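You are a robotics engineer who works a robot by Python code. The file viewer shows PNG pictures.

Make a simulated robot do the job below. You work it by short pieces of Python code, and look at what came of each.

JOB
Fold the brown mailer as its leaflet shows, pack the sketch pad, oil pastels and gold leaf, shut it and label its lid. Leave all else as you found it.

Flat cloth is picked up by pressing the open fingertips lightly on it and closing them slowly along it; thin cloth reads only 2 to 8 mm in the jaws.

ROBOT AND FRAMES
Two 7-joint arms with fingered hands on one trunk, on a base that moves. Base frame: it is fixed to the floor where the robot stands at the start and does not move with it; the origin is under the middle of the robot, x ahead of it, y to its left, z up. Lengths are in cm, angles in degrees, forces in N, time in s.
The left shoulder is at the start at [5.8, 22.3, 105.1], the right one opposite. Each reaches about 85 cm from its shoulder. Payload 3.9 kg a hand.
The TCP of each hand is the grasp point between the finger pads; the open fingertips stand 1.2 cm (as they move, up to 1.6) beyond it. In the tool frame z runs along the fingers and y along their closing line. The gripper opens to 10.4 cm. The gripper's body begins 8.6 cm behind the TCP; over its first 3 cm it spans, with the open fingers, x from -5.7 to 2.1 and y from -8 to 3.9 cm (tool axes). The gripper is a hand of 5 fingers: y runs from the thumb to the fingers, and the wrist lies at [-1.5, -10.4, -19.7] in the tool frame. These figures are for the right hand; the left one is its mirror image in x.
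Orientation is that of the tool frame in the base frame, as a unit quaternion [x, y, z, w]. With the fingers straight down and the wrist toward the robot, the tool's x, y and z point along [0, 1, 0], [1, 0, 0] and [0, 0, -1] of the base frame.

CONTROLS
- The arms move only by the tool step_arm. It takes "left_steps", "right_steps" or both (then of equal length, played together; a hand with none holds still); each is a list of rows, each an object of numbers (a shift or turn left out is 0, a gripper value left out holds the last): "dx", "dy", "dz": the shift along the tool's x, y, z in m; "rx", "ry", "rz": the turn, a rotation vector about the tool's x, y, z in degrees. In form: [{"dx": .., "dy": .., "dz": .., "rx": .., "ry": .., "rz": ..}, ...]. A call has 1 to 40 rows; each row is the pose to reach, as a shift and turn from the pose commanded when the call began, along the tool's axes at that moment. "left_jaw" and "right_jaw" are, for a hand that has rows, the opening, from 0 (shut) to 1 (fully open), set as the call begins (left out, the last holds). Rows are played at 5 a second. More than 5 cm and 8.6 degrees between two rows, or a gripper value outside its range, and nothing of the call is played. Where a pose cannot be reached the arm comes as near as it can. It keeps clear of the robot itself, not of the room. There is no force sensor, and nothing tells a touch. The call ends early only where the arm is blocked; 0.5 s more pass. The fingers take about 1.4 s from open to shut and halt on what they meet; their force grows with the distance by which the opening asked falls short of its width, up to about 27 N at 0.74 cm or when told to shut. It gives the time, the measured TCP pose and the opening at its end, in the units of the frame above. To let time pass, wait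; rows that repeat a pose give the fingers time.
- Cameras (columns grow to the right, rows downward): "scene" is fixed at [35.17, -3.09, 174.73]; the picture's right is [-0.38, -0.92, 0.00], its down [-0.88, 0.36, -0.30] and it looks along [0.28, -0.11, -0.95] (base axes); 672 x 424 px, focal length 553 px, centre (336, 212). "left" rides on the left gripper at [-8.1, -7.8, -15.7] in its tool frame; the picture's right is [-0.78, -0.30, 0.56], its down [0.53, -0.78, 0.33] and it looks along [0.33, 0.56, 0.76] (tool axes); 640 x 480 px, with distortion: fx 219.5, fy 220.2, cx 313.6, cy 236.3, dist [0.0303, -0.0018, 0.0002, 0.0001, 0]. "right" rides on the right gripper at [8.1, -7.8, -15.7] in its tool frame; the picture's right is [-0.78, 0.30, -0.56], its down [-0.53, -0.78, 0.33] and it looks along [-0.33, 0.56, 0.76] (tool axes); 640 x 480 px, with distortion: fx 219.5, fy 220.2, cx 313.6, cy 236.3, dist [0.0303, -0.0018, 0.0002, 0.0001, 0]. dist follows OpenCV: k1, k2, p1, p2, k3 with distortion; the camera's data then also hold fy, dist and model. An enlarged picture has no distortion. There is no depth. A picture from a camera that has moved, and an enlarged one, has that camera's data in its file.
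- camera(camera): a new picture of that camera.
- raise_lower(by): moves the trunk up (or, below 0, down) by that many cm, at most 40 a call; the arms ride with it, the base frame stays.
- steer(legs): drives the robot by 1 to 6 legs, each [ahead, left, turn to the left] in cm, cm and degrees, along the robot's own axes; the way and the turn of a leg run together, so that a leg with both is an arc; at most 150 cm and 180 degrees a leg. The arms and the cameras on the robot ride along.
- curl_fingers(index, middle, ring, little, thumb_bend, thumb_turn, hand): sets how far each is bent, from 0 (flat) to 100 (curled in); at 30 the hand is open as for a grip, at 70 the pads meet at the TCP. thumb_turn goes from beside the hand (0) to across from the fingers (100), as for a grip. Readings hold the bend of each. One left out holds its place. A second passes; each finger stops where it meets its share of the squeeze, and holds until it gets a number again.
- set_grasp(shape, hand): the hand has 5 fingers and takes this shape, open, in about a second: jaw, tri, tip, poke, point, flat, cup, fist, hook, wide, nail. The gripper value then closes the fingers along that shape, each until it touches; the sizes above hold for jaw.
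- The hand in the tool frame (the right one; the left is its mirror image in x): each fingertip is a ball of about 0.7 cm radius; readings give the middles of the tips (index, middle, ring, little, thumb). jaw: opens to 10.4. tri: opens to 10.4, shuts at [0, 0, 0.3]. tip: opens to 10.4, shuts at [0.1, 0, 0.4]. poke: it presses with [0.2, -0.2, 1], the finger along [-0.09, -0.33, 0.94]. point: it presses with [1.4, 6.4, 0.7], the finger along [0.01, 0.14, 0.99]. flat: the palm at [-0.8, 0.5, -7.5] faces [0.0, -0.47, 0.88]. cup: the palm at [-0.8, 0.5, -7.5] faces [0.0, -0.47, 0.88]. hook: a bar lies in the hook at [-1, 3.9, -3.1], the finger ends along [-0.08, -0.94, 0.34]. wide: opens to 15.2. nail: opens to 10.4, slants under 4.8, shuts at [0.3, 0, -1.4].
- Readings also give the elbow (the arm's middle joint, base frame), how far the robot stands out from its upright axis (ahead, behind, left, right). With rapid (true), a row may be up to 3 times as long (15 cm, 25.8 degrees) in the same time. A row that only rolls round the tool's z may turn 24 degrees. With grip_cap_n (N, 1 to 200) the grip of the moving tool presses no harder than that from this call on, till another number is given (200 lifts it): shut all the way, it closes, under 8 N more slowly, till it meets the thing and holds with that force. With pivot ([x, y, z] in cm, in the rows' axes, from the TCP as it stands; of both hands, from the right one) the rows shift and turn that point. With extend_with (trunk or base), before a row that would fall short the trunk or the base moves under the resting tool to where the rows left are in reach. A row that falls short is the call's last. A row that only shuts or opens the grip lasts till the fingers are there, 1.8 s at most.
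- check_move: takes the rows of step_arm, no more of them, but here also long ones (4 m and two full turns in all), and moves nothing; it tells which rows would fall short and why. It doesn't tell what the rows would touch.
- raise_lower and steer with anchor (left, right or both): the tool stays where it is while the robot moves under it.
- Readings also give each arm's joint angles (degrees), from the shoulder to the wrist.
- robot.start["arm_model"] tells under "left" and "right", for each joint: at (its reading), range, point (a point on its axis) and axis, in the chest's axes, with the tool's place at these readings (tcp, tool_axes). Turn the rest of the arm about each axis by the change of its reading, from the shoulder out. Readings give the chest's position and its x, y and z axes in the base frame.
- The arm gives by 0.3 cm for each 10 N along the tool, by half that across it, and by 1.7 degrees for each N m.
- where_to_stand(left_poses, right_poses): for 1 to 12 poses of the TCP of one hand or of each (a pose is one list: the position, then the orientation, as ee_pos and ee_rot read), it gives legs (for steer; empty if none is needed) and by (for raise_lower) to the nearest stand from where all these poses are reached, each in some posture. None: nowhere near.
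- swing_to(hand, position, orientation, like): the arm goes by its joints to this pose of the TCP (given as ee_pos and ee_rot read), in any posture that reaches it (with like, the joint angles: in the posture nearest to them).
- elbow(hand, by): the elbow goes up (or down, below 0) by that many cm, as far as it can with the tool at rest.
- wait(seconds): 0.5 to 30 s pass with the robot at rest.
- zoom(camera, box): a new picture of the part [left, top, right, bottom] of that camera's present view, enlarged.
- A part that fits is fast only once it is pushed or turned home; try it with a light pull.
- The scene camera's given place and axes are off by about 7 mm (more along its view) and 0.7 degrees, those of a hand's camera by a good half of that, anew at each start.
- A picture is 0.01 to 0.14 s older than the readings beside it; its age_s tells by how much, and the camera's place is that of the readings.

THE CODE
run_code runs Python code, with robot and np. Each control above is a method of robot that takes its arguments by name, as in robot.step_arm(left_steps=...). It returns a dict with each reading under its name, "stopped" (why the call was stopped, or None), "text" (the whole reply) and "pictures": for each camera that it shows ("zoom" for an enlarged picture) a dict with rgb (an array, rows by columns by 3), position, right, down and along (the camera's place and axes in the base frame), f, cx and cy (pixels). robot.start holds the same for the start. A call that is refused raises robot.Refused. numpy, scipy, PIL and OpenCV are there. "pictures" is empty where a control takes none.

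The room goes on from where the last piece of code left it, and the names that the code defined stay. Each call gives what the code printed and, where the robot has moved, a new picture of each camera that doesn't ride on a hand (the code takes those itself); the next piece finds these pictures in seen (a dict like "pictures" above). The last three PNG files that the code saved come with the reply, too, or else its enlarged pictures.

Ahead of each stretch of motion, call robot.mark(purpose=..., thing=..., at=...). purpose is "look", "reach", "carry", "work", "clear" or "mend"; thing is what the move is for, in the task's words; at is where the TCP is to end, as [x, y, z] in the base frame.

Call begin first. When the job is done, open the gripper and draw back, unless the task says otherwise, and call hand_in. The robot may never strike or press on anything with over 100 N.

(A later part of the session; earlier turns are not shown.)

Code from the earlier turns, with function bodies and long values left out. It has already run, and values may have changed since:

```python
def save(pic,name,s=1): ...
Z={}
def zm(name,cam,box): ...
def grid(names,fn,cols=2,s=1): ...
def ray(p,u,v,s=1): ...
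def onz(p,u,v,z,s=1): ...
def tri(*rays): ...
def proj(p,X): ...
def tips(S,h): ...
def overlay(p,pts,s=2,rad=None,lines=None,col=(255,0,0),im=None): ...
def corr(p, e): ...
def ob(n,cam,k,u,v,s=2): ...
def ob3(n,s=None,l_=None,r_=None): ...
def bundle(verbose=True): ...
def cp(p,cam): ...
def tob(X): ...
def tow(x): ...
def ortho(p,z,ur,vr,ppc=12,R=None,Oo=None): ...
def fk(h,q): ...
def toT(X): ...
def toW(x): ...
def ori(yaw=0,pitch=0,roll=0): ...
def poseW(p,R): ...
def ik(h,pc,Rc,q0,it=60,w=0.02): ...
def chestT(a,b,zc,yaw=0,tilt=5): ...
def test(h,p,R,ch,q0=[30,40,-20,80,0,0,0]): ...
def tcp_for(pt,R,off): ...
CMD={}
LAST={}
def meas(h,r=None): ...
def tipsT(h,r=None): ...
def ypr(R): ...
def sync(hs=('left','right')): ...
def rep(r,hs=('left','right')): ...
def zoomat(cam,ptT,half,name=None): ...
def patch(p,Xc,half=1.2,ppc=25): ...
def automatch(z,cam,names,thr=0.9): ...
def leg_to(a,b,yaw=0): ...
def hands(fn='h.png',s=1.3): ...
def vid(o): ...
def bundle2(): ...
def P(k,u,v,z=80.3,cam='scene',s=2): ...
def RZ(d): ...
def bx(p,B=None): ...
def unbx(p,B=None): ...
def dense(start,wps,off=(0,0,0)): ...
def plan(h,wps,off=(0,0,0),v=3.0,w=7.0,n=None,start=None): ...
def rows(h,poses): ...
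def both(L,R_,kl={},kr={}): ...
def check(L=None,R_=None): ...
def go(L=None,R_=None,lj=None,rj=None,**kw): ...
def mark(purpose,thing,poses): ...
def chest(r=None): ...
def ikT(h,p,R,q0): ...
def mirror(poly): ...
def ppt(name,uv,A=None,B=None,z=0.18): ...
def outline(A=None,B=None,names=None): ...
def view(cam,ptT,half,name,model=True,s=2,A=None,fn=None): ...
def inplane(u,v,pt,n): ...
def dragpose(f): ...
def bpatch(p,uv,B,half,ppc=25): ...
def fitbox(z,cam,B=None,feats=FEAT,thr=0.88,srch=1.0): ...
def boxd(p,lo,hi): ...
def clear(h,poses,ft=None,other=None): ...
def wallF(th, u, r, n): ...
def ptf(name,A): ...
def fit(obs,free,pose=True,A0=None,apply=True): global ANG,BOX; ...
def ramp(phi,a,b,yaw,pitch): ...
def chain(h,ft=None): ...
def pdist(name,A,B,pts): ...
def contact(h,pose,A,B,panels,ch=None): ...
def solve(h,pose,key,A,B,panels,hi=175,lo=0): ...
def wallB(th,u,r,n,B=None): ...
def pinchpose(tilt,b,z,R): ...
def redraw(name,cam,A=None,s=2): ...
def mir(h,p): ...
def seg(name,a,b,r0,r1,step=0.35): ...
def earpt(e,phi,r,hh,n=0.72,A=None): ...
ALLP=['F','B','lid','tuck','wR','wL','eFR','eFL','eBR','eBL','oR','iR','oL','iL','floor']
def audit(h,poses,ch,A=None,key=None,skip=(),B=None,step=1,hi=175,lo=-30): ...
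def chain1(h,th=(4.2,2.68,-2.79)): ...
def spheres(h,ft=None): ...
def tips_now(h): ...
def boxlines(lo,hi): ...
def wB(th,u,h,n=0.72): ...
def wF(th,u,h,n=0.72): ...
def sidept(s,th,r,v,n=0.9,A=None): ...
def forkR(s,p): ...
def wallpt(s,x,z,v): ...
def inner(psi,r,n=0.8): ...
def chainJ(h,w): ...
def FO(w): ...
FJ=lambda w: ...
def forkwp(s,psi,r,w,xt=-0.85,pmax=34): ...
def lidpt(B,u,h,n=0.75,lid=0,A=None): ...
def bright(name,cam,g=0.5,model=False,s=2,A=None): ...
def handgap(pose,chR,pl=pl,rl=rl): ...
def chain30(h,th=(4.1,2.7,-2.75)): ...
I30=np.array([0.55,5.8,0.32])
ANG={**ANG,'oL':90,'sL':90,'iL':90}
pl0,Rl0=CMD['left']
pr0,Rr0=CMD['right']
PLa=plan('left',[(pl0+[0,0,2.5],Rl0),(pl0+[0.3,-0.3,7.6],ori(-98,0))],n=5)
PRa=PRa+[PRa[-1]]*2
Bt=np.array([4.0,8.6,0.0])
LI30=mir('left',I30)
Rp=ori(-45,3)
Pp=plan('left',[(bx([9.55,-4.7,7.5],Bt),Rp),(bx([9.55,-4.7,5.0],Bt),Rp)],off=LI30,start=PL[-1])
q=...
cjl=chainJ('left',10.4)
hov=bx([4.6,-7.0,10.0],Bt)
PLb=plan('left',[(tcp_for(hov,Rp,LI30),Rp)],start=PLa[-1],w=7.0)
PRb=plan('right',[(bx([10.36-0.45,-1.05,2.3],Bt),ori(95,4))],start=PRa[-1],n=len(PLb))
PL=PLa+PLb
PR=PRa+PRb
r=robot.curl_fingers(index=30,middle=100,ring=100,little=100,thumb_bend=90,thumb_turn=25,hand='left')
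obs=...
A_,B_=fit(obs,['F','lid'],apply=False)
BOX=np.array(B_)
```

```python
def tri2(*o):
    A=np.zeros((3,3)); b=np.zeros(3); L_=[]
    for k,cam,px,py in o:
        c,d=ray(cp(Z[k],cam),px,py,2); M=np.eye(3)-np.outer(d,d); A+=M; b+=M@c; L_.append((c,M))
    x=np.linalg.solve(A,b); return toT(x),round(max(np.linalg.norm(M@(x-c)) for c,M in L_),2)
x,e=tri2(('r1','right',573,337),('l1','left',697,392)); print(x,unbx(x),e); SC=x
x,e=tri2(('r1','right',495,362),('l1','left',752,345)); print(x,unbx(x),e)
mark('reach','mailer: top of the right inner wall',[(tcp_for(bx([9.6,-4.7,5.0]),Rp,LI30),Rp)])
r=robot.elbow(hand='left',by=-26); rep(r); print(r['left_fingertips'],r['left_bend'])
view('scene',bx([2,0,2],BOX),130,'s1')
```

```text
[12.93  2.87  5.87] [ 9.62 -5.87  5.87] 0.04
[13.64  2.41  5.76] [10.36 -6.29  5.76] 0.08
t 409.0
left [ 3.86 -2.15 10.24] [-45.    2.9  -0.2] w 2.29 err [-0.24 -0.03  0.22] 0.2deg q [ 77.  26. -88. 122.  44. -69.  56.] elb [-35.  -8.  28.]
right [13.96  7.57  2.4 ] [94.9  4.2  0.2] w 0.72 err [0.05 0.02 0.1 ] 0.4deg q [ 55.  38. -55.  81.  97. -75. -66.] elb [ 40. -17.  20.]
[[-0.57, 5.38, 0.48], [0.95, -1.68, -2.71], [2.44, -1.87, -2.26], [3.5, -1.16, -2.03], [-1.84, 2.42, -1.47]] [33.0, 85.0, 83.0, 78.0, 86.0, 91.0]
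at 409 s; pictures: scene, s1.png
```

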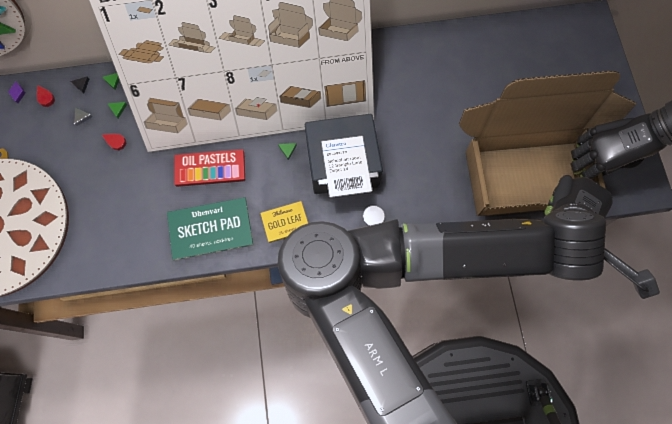

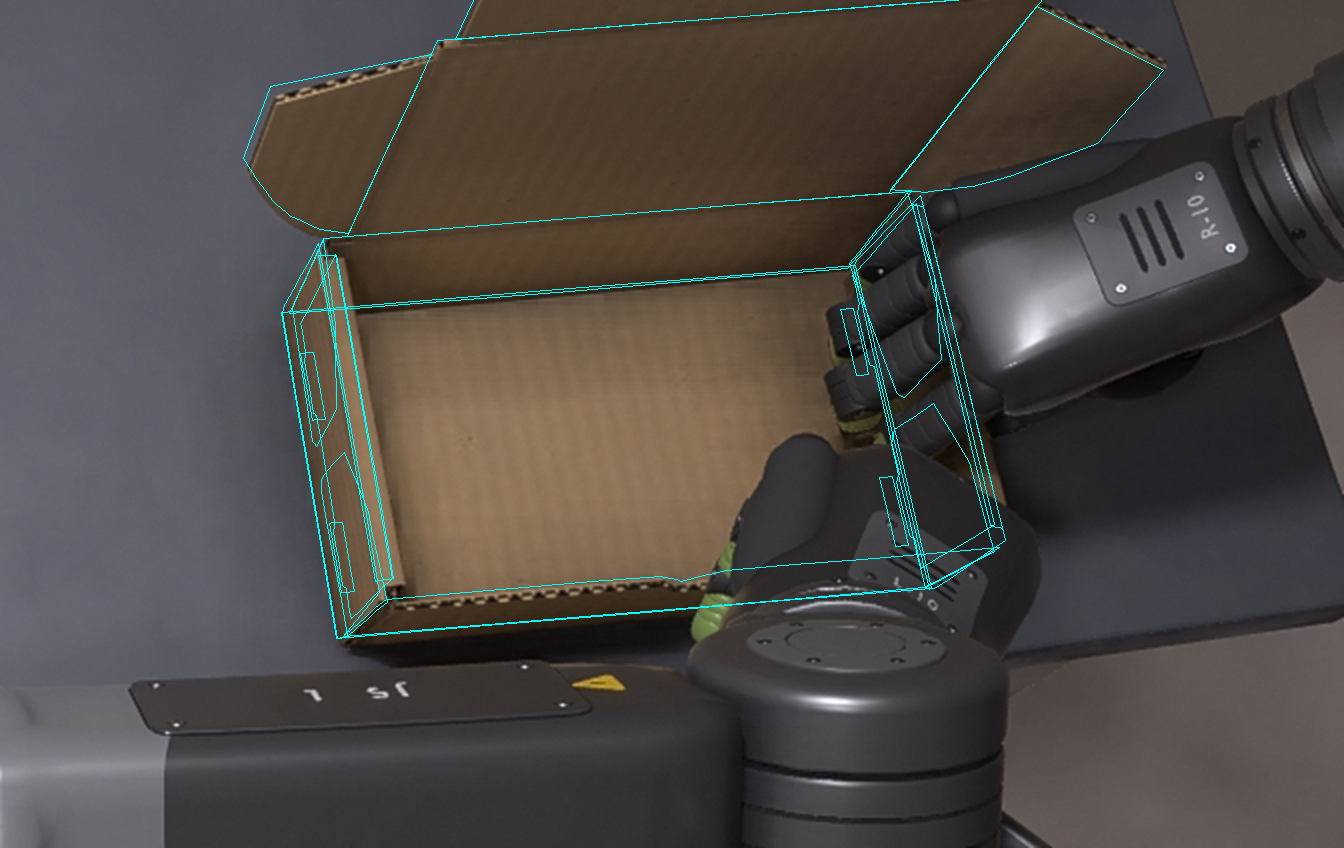

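```python
Rp=ori(-46,2.5)
P0=plan('left',[(bx([8.6,-5.0,8.6]),Rp),(bx([9.6,-4.65,7.2]),Rp)],off=LI30,v=1.0)
cR=chainJ('right',0.7); pr_=np.array([CMD['right'][0]+CMD['right'][1]@c for _,c,_ in cR]); rr_=np.array([r_ for *_,r_ in cR])
c30l=chain30('left',(2.0,2.5,-1.6))
pp=(tcp_for(bx([9.6,-4.65,5.8]),Rp,LI30),Rp)
print([handgap(p_,c30l,pr_,rr_) for p_ in P0+[pp]]); print(contact('left',pp,ANG,BOX,['F','eFR'],c30l))
go(L=P0,grip_cap_n=200); print(LAST['r']['left_fingertips'],LAST['r']['left_bend']); print(unbx(tipsT('left')[0]))
view('right',bx([9,-4,5]),90,'r1',model=False); view('left',bx([9,-4,4]),70,'l1',model=False)
```

```text
[(np.float64(3.22), 'Id0.0', np.int64(27)), (np.float64(2.46), 'Id0.0', np.int64(26)), (np.float64(1.72), 'Id0.7', np.int64(28)), (np.float64(1.1), 'Id1.0', np.int64(28)), (np.float64(0.81), 'Id1.4', np.int64(28)), (np.float64(0.89), 'Im0.3', np.int64(28)), (np.float64(0.97), 'Im0.7', np.int64(28)), (np.float64(1.04), 'Im2.1', np.int64(28))]
(-0.21, 'eFR', 'Id0.0', array([ 11.9, -11.6,   0.5]))
t 411.0
left [8.3  0.28 7.39] [-46.    2.3   0.1] w 3.31 err [-0.11 -0.17  0.12] 0.2deg q [ 75.  18. -89. 110.  42. -65.  53.] elb [-31.  -7.  27.]
right [13.98  7.57  2.4 ] [94.9  4.2  0.2] w 0.72 err [0.07 0.02 0.1 ] 0.4deg q [ 55.  38. -55.  81.  97. -75. -66.] elb [ 40. -17.  20.]
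[[-0.57, 5.38, 0.48], [0.85, -0.79, -5.72], [2.44, -1.6, -5.76], [3.15, -1.91, -3.92], [-3.35, 2.65, -2.29]] [32.0, 100.0, 96.0, 87.0, 96.0, 72.0]
[ 9.24 -5.14  7.12]
at 411 s; pictures: scene, r1.png, l1.png
```

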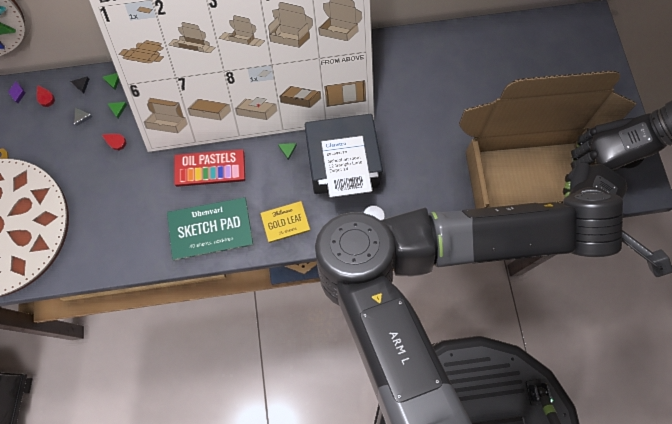

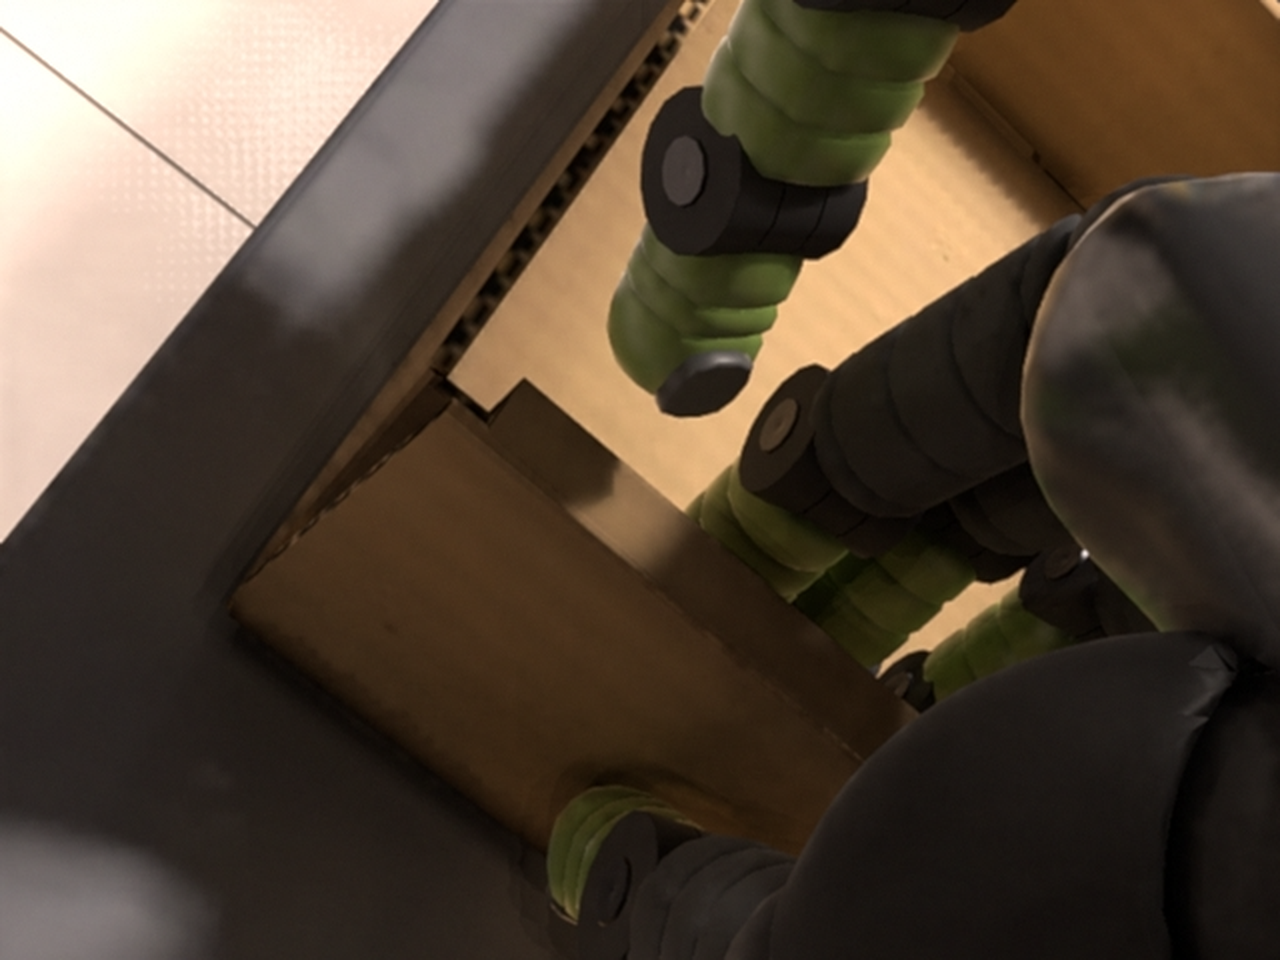

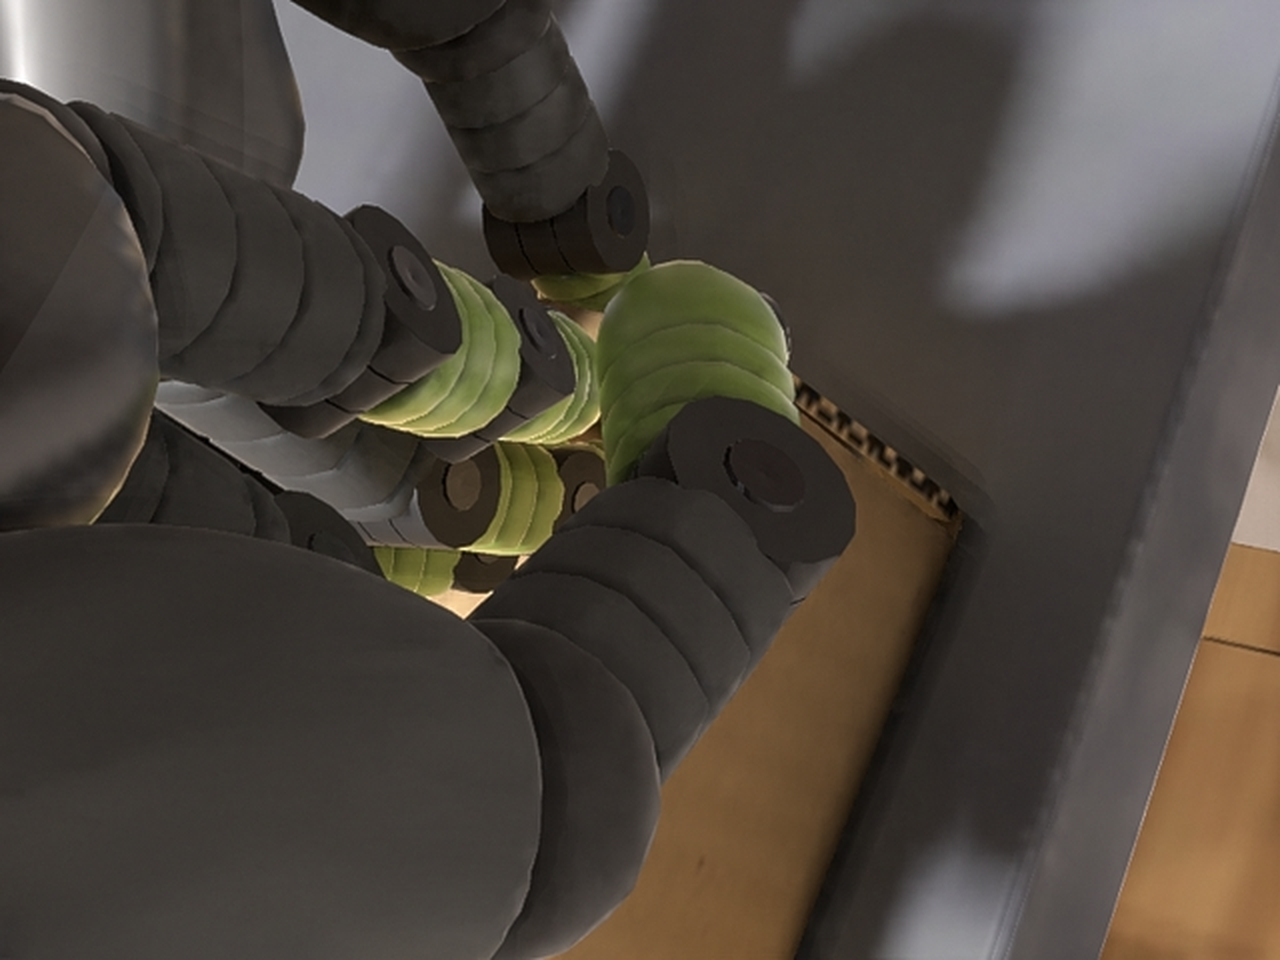

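```python
LI32=np.array([-0.57,5.45,0.45])
PL=plan('left',[(bx([9.68,-4.62,6.7]),Rp)],off=LI32,n=2); PL+=plan('left',[(bx([9.68,-4.62,5.15]),Rp)],off=LI32,n=5,start=PL[-1]); PL+=[PL[-1]]
pr0,Rr0=CMD['right']
PR=[CMD['right']]*3+plan('right',[(pr0+[0,0,-0.5],Rr0)],n=4); PR+=[PR[-1]]
mark('work','mailer: press the right inner wall down into its slots',PL)
go(PL,PR); print(LAST['r']['left_fingertips'],LAST['r']['left_bend']); print(unbx(tipsT('left')[0])); print(LAST['r']['right_fingertips'])
view('right',bx([9,-4,5]),90,'r1',model=False); view('left',bx([9,-4,4]),70,'l1',model=False)
```

```text
t 413.1
left [8.65 0.44 5.84] [-46.1   3.5  -0.1] w 4.2 err [-0.07 -0.28  0.48] 1.0deg q [ 73.  18. -90. 108.  39. -63.  53.] elb [-31.  -7.  25.]
right [14.04  7.58  2.27] [94.6  4.3  0. ] w 0.85 err [0.13 0.03 0.47] 0.4deg q [ 54.  38. -55.  81.  97. -75. -67.] elb [ 40. -16.  20.]
[[-0.72, 6.3, 0.08], [0.87, -0.69, -5.74], [2.46, -0.89, -6.31], [3.41, -1.3, -6.4], [-4.02, 2.74, -2.7]] [27.0, 100.0, 100.0, 97.0, 95.0, 61.0]
[10.31 -4.41  6.15]
[[0.75, 1.11, 0.36], [-1.04, 1.11, 0.26], [-2.8, 0.89, 0.01], [-4.32, 0.76, -1.3], [0.14, -0.85, 0.22]]
at 413 s; pictures: scene, r1.png, l1.png
```

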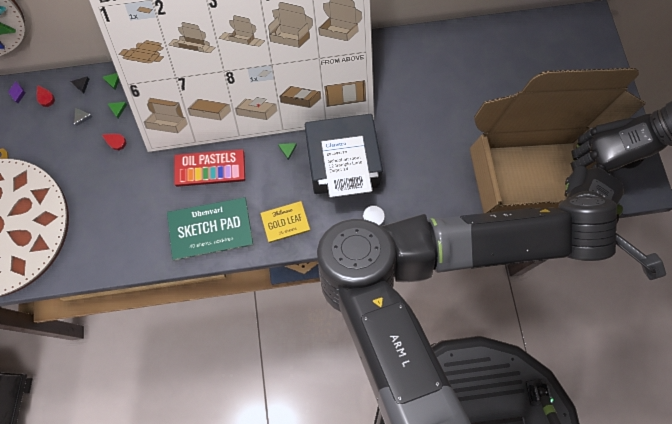

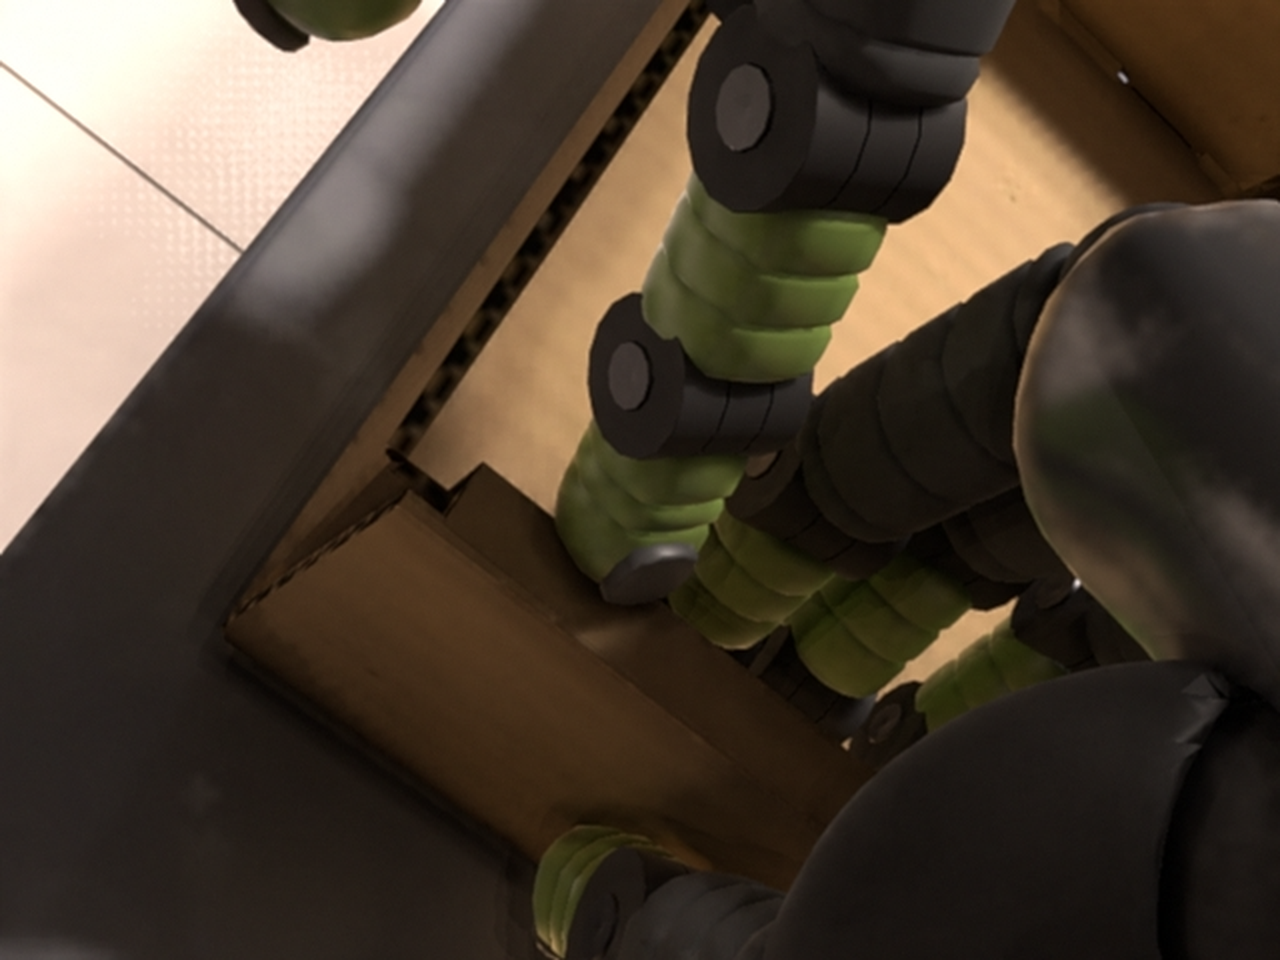

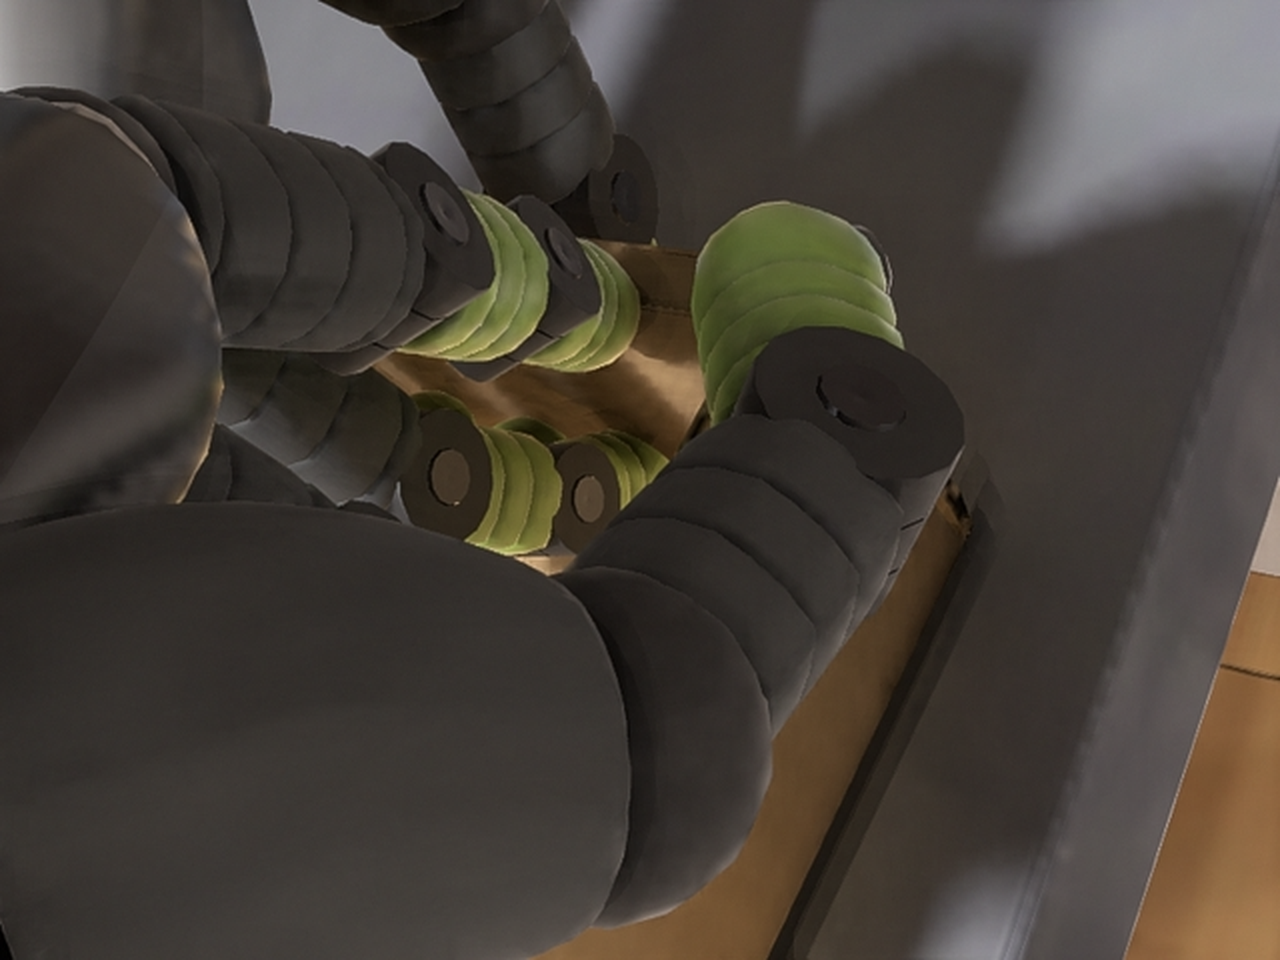

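```python
view('scene',bx([2,0,2],BOX),130,'s1'); view('right',bx([3,-3,4]),200,'r1'); view('left',bx([0,-2,3]),220,'l1')
```

```text
at 413 s; pictures: s1.png, r1.png, l1.png
```

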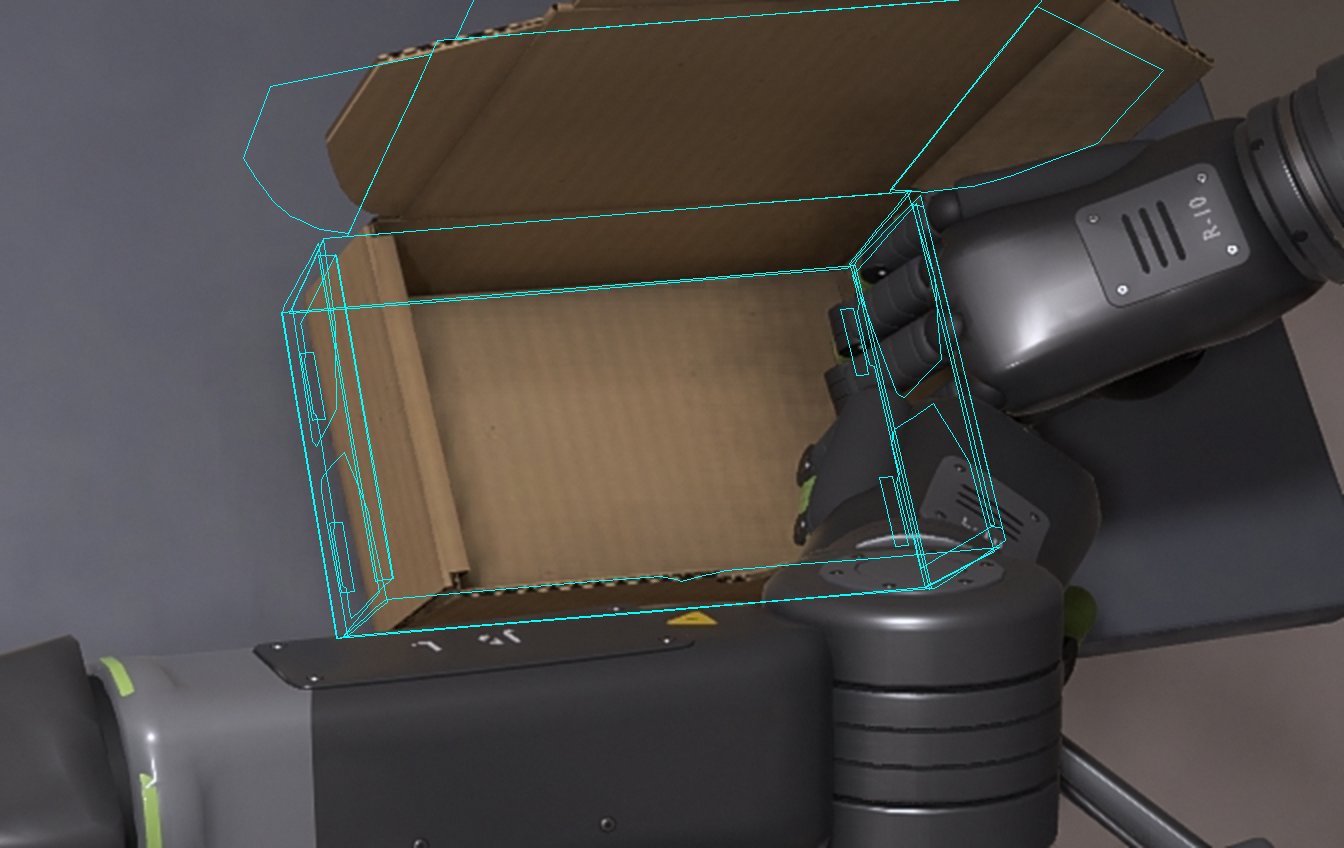

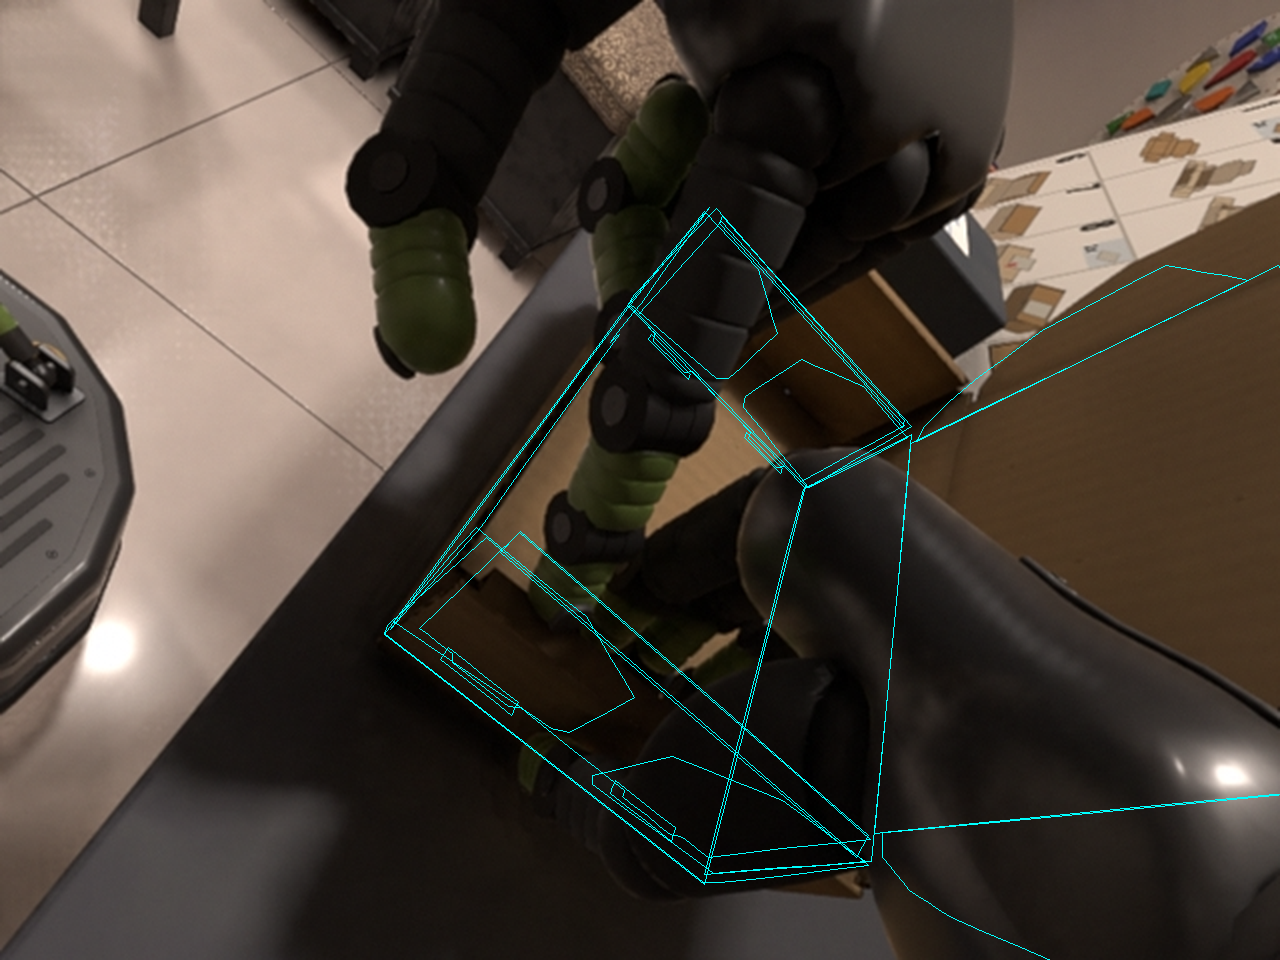

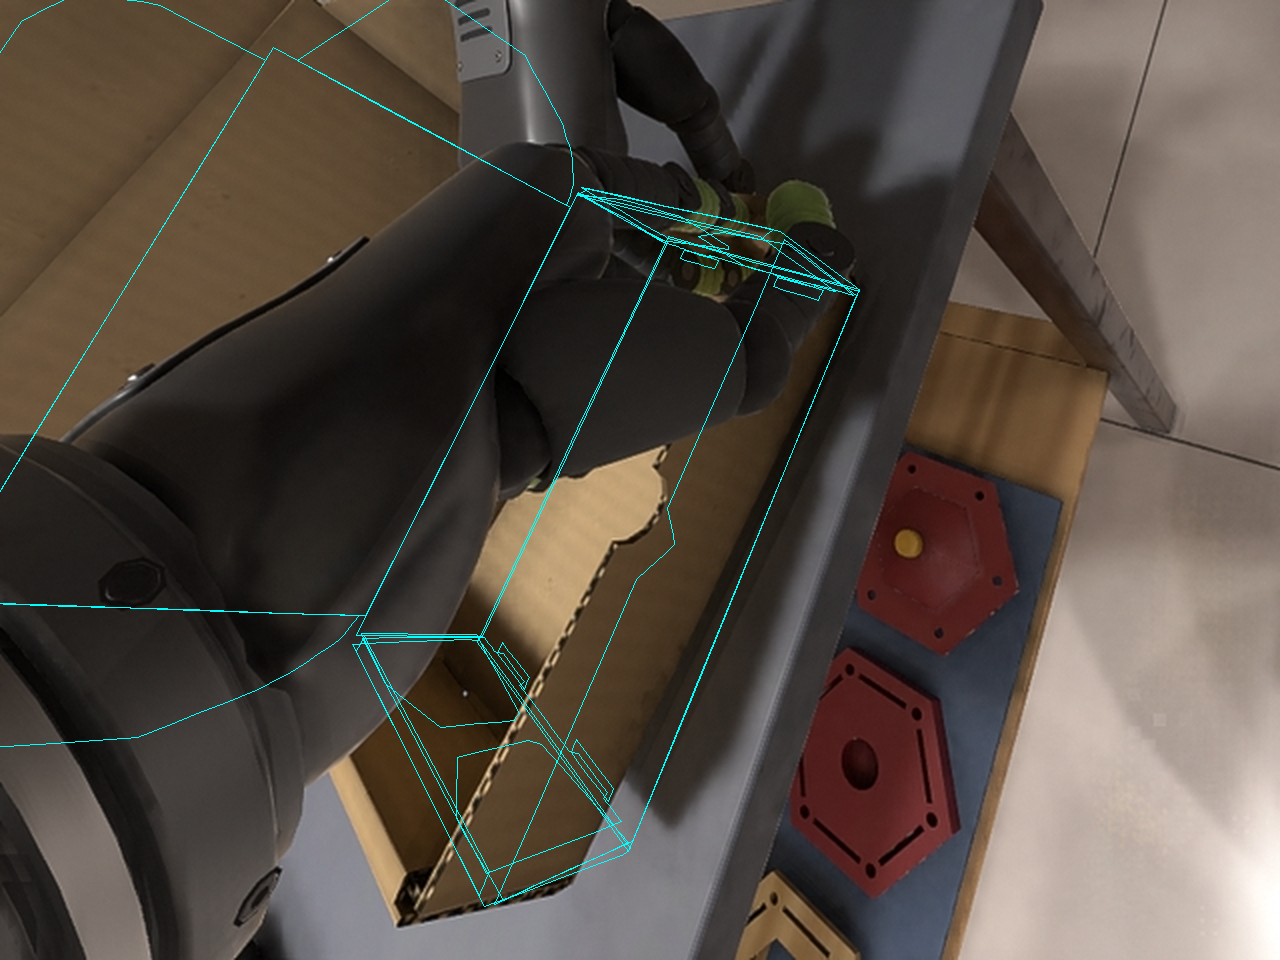

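```python
LIa=np.array([-0.68,6.15,0.15]); Rp2=ori(-46,-5)
PL=plan('left',[(bx([9.5,-4.6,5.35]),Rp2)],off=LIa,n=6); PL+=[PL[-1]]
print(handgap(PL[-1],c30l,pr_,rr_))
mark('mend','mailer: settle the box and press the right inner wall down',PL)
go(L=PL); print(LAST['r']['left_fingertips'],LAST['r']['left_bend']); print(unbx(tipsT('left')[0])); print(LAST['r']['right_fingertips'])
view('scene',bx([2,0,2],BOX),130,'s1'); view('right',bx([9,-4,5]),90,'r1',model=False); view('left',bx([9,-4,4]),70,'l1',model=False)
```

```text
(np.float64(0.82), 'Ip0.0', np.int64(28))
t 415.1
left [8.01 0.34 6.72] [-45.9  -3.4  -0.2] w 4.24 err [ 0.01 -0.05  0.68] 1.6deg q [ 76.  16. -89. 106.  49. -68.  49.] elb [-30.  -7.  27.]
right [13.85  7.6   2.21] [95.   4.4  0. ] w 0.81 err [-0.06  0.05  0.41] 0.4deg q [ 54.  38. -55.  80.  97. -75. -67.] elb [ 40. -17.  20.]
[[-0.63, 6.22, 0.21], [0.87, -0.69, -5.74], [2.42, -1.05, -6.24], [3.6, -0.89, -6.69], [-4.12, 2.74, -2.69]] [28.0, 100.0, 100.0, 100.0, 95.0, 59.0]
[ 9.52 -4.55  6.15]
[[0.8, 1.16, 0.38], [-1.09, 1.1, 0.41], [-2.74, 0.92, 0.06], [-4.24, 0.97, -1.24], [0.08, -0.76, 0.21]]
at 415 s; pictures: scene, s1.png, r1.png, l1.png
```

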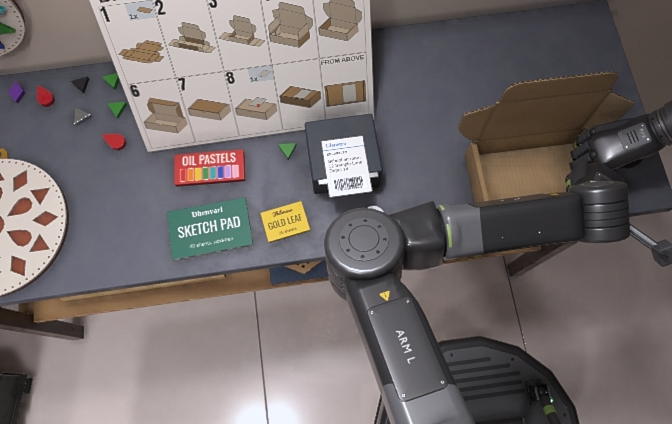

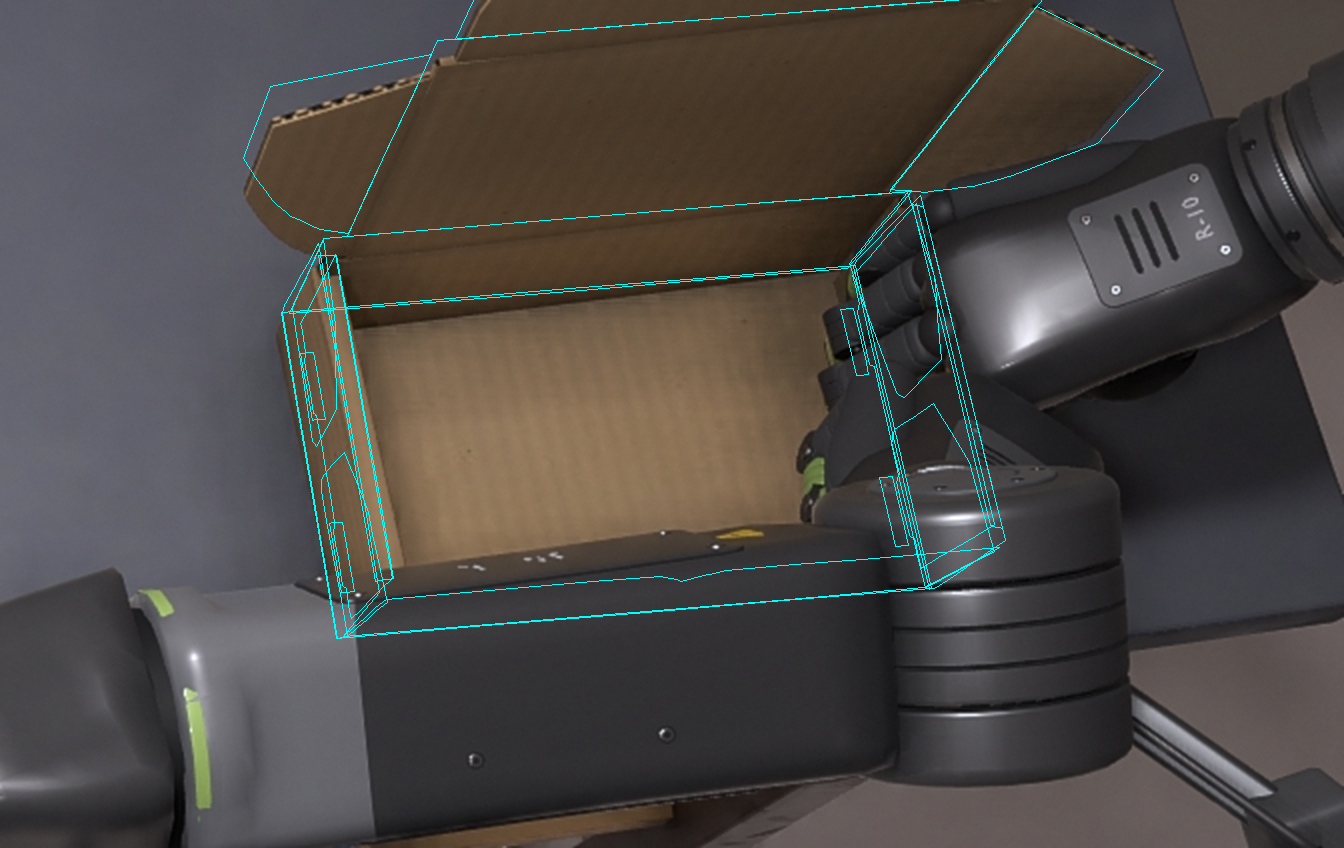

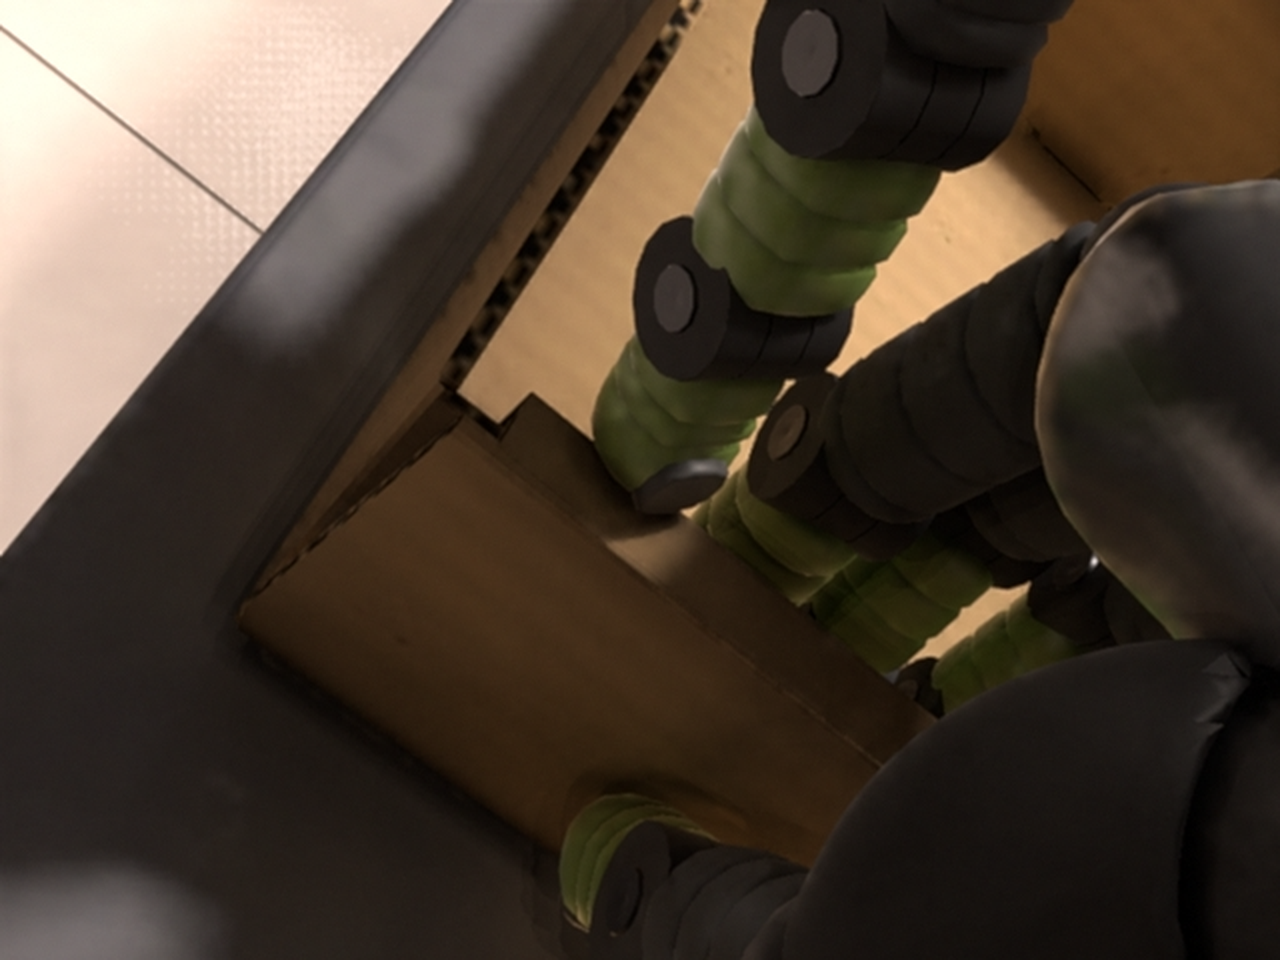

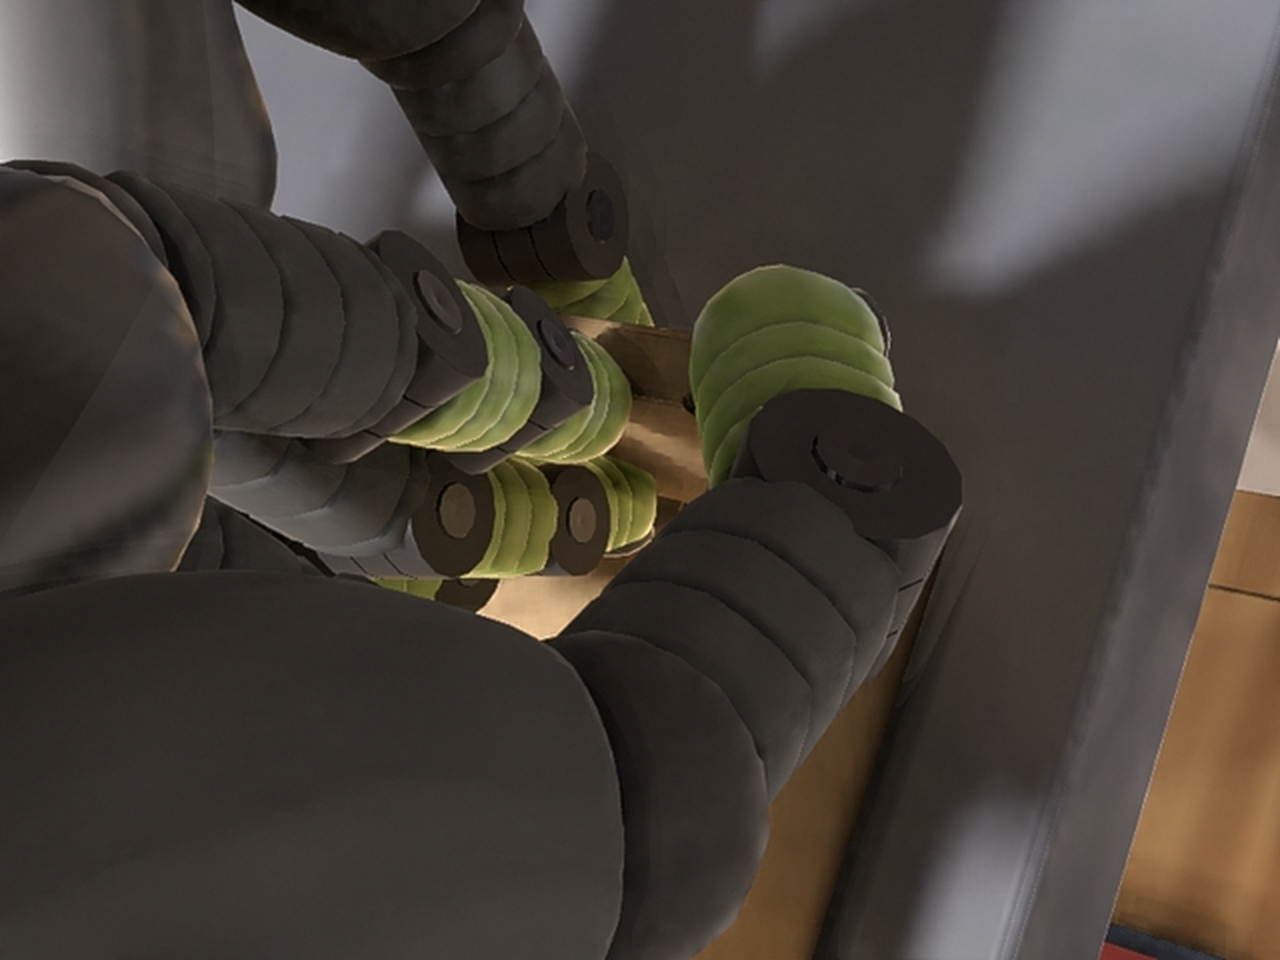

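```python
PL=plan('left',[(bx([9.5,-4.6,5.0]),Rp2)],off=LIa,n=3)
mark('work','mailer: press the right inner wall down into its slots',PL)
go(L=PL); print(unbx(tipsT('left')[0]))
pr0,Rr0=CMD['right']
PR=plan('right',[(pr0+[0,0,-0.15],Rr0)],n=2)+[(pr0+[0,0,-0.15],Rr0)]
go(R_=PR,rj=0.0,grip_cap_n=24); print(LAST['r']['right_fingertips'])
view('right',bx([9,-4,5]),90,'r0',model=False)
PR=plan('right',[(pr0+[0,0,0.6],Rr0)],n=3)
go(R_=PR,rj=3.0/10.4,grip_cap_n=200); print(unbx(tipsT('left')[0]))
view('right',bx([9,-4,5]),90,'r1',model=False); view('left',bx([9,-4,4]),70,'l1',model=False)
```

```text
t 416.2
left [8.17 0.59 6.67] [-46.   -2.7  -0.2] w 3.92 err [0.17 0.2  0.98] 2.3deg q [ 76.  16. -89. 105.  48. -67.  49.] elb [-30.  -7.  27.]
right [13.83  7.61  2.19] [95.   4.4  0. ] w 0.81 err [-0.08  0.06  0.39] 0.4deg q [ 54.  38. -55.  80.  97. -75. -67.] elb [ 40. -16.  20.]
[ 9.26 -4.53  6.16]
t 417.5
left [8.11 0.29 6.5 ] [-46.3  -2.9  -0.2] w 4.13 err [ 0.11 -0.09  0.81] 2.1deg q [ 76.  16. -89. 106.  48. -67.  49.] elb [-30.  -7.  27.]
right [13.86  7.37  2.23] [95.1  4.3 -0.3] w 0.62 err [-0.05 -0.18  0.58] 0.4deg q [ 54.  38. -55.  80.  97. -75. -67.] elb [ 40. -16.  21.]
[[0.46, 1.14, 0.41], [-1.09, 1.0, 0.41], [-2.81, 0.94, 0.01], [-4.24, 0.85, -1.18], [-0.02, -0.78, 0.09]]
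t 419.2
left [8.11 0.33 6.49] [-46.4  -2.9  -0.3] w 4.12 err [ 0.11 -0.06  0.8 ] 2.1deg q [ 76.  16. -89. 106.  48. -67.  49.] elb [-30.  -7.  27.]
right [13.99  7.6   2.49] [94.8  4.1  0.1] w 2.94 err [0.08 0.05 0.09] 0.3deg q [ 55.  38. -55.  80.  97. -76. -67.] elb [ 40. -17.  20.]
[ 9.58 -4.56  6.05]
at 419 s; pictures: scene, r0.png, r1.png, l1.png
```

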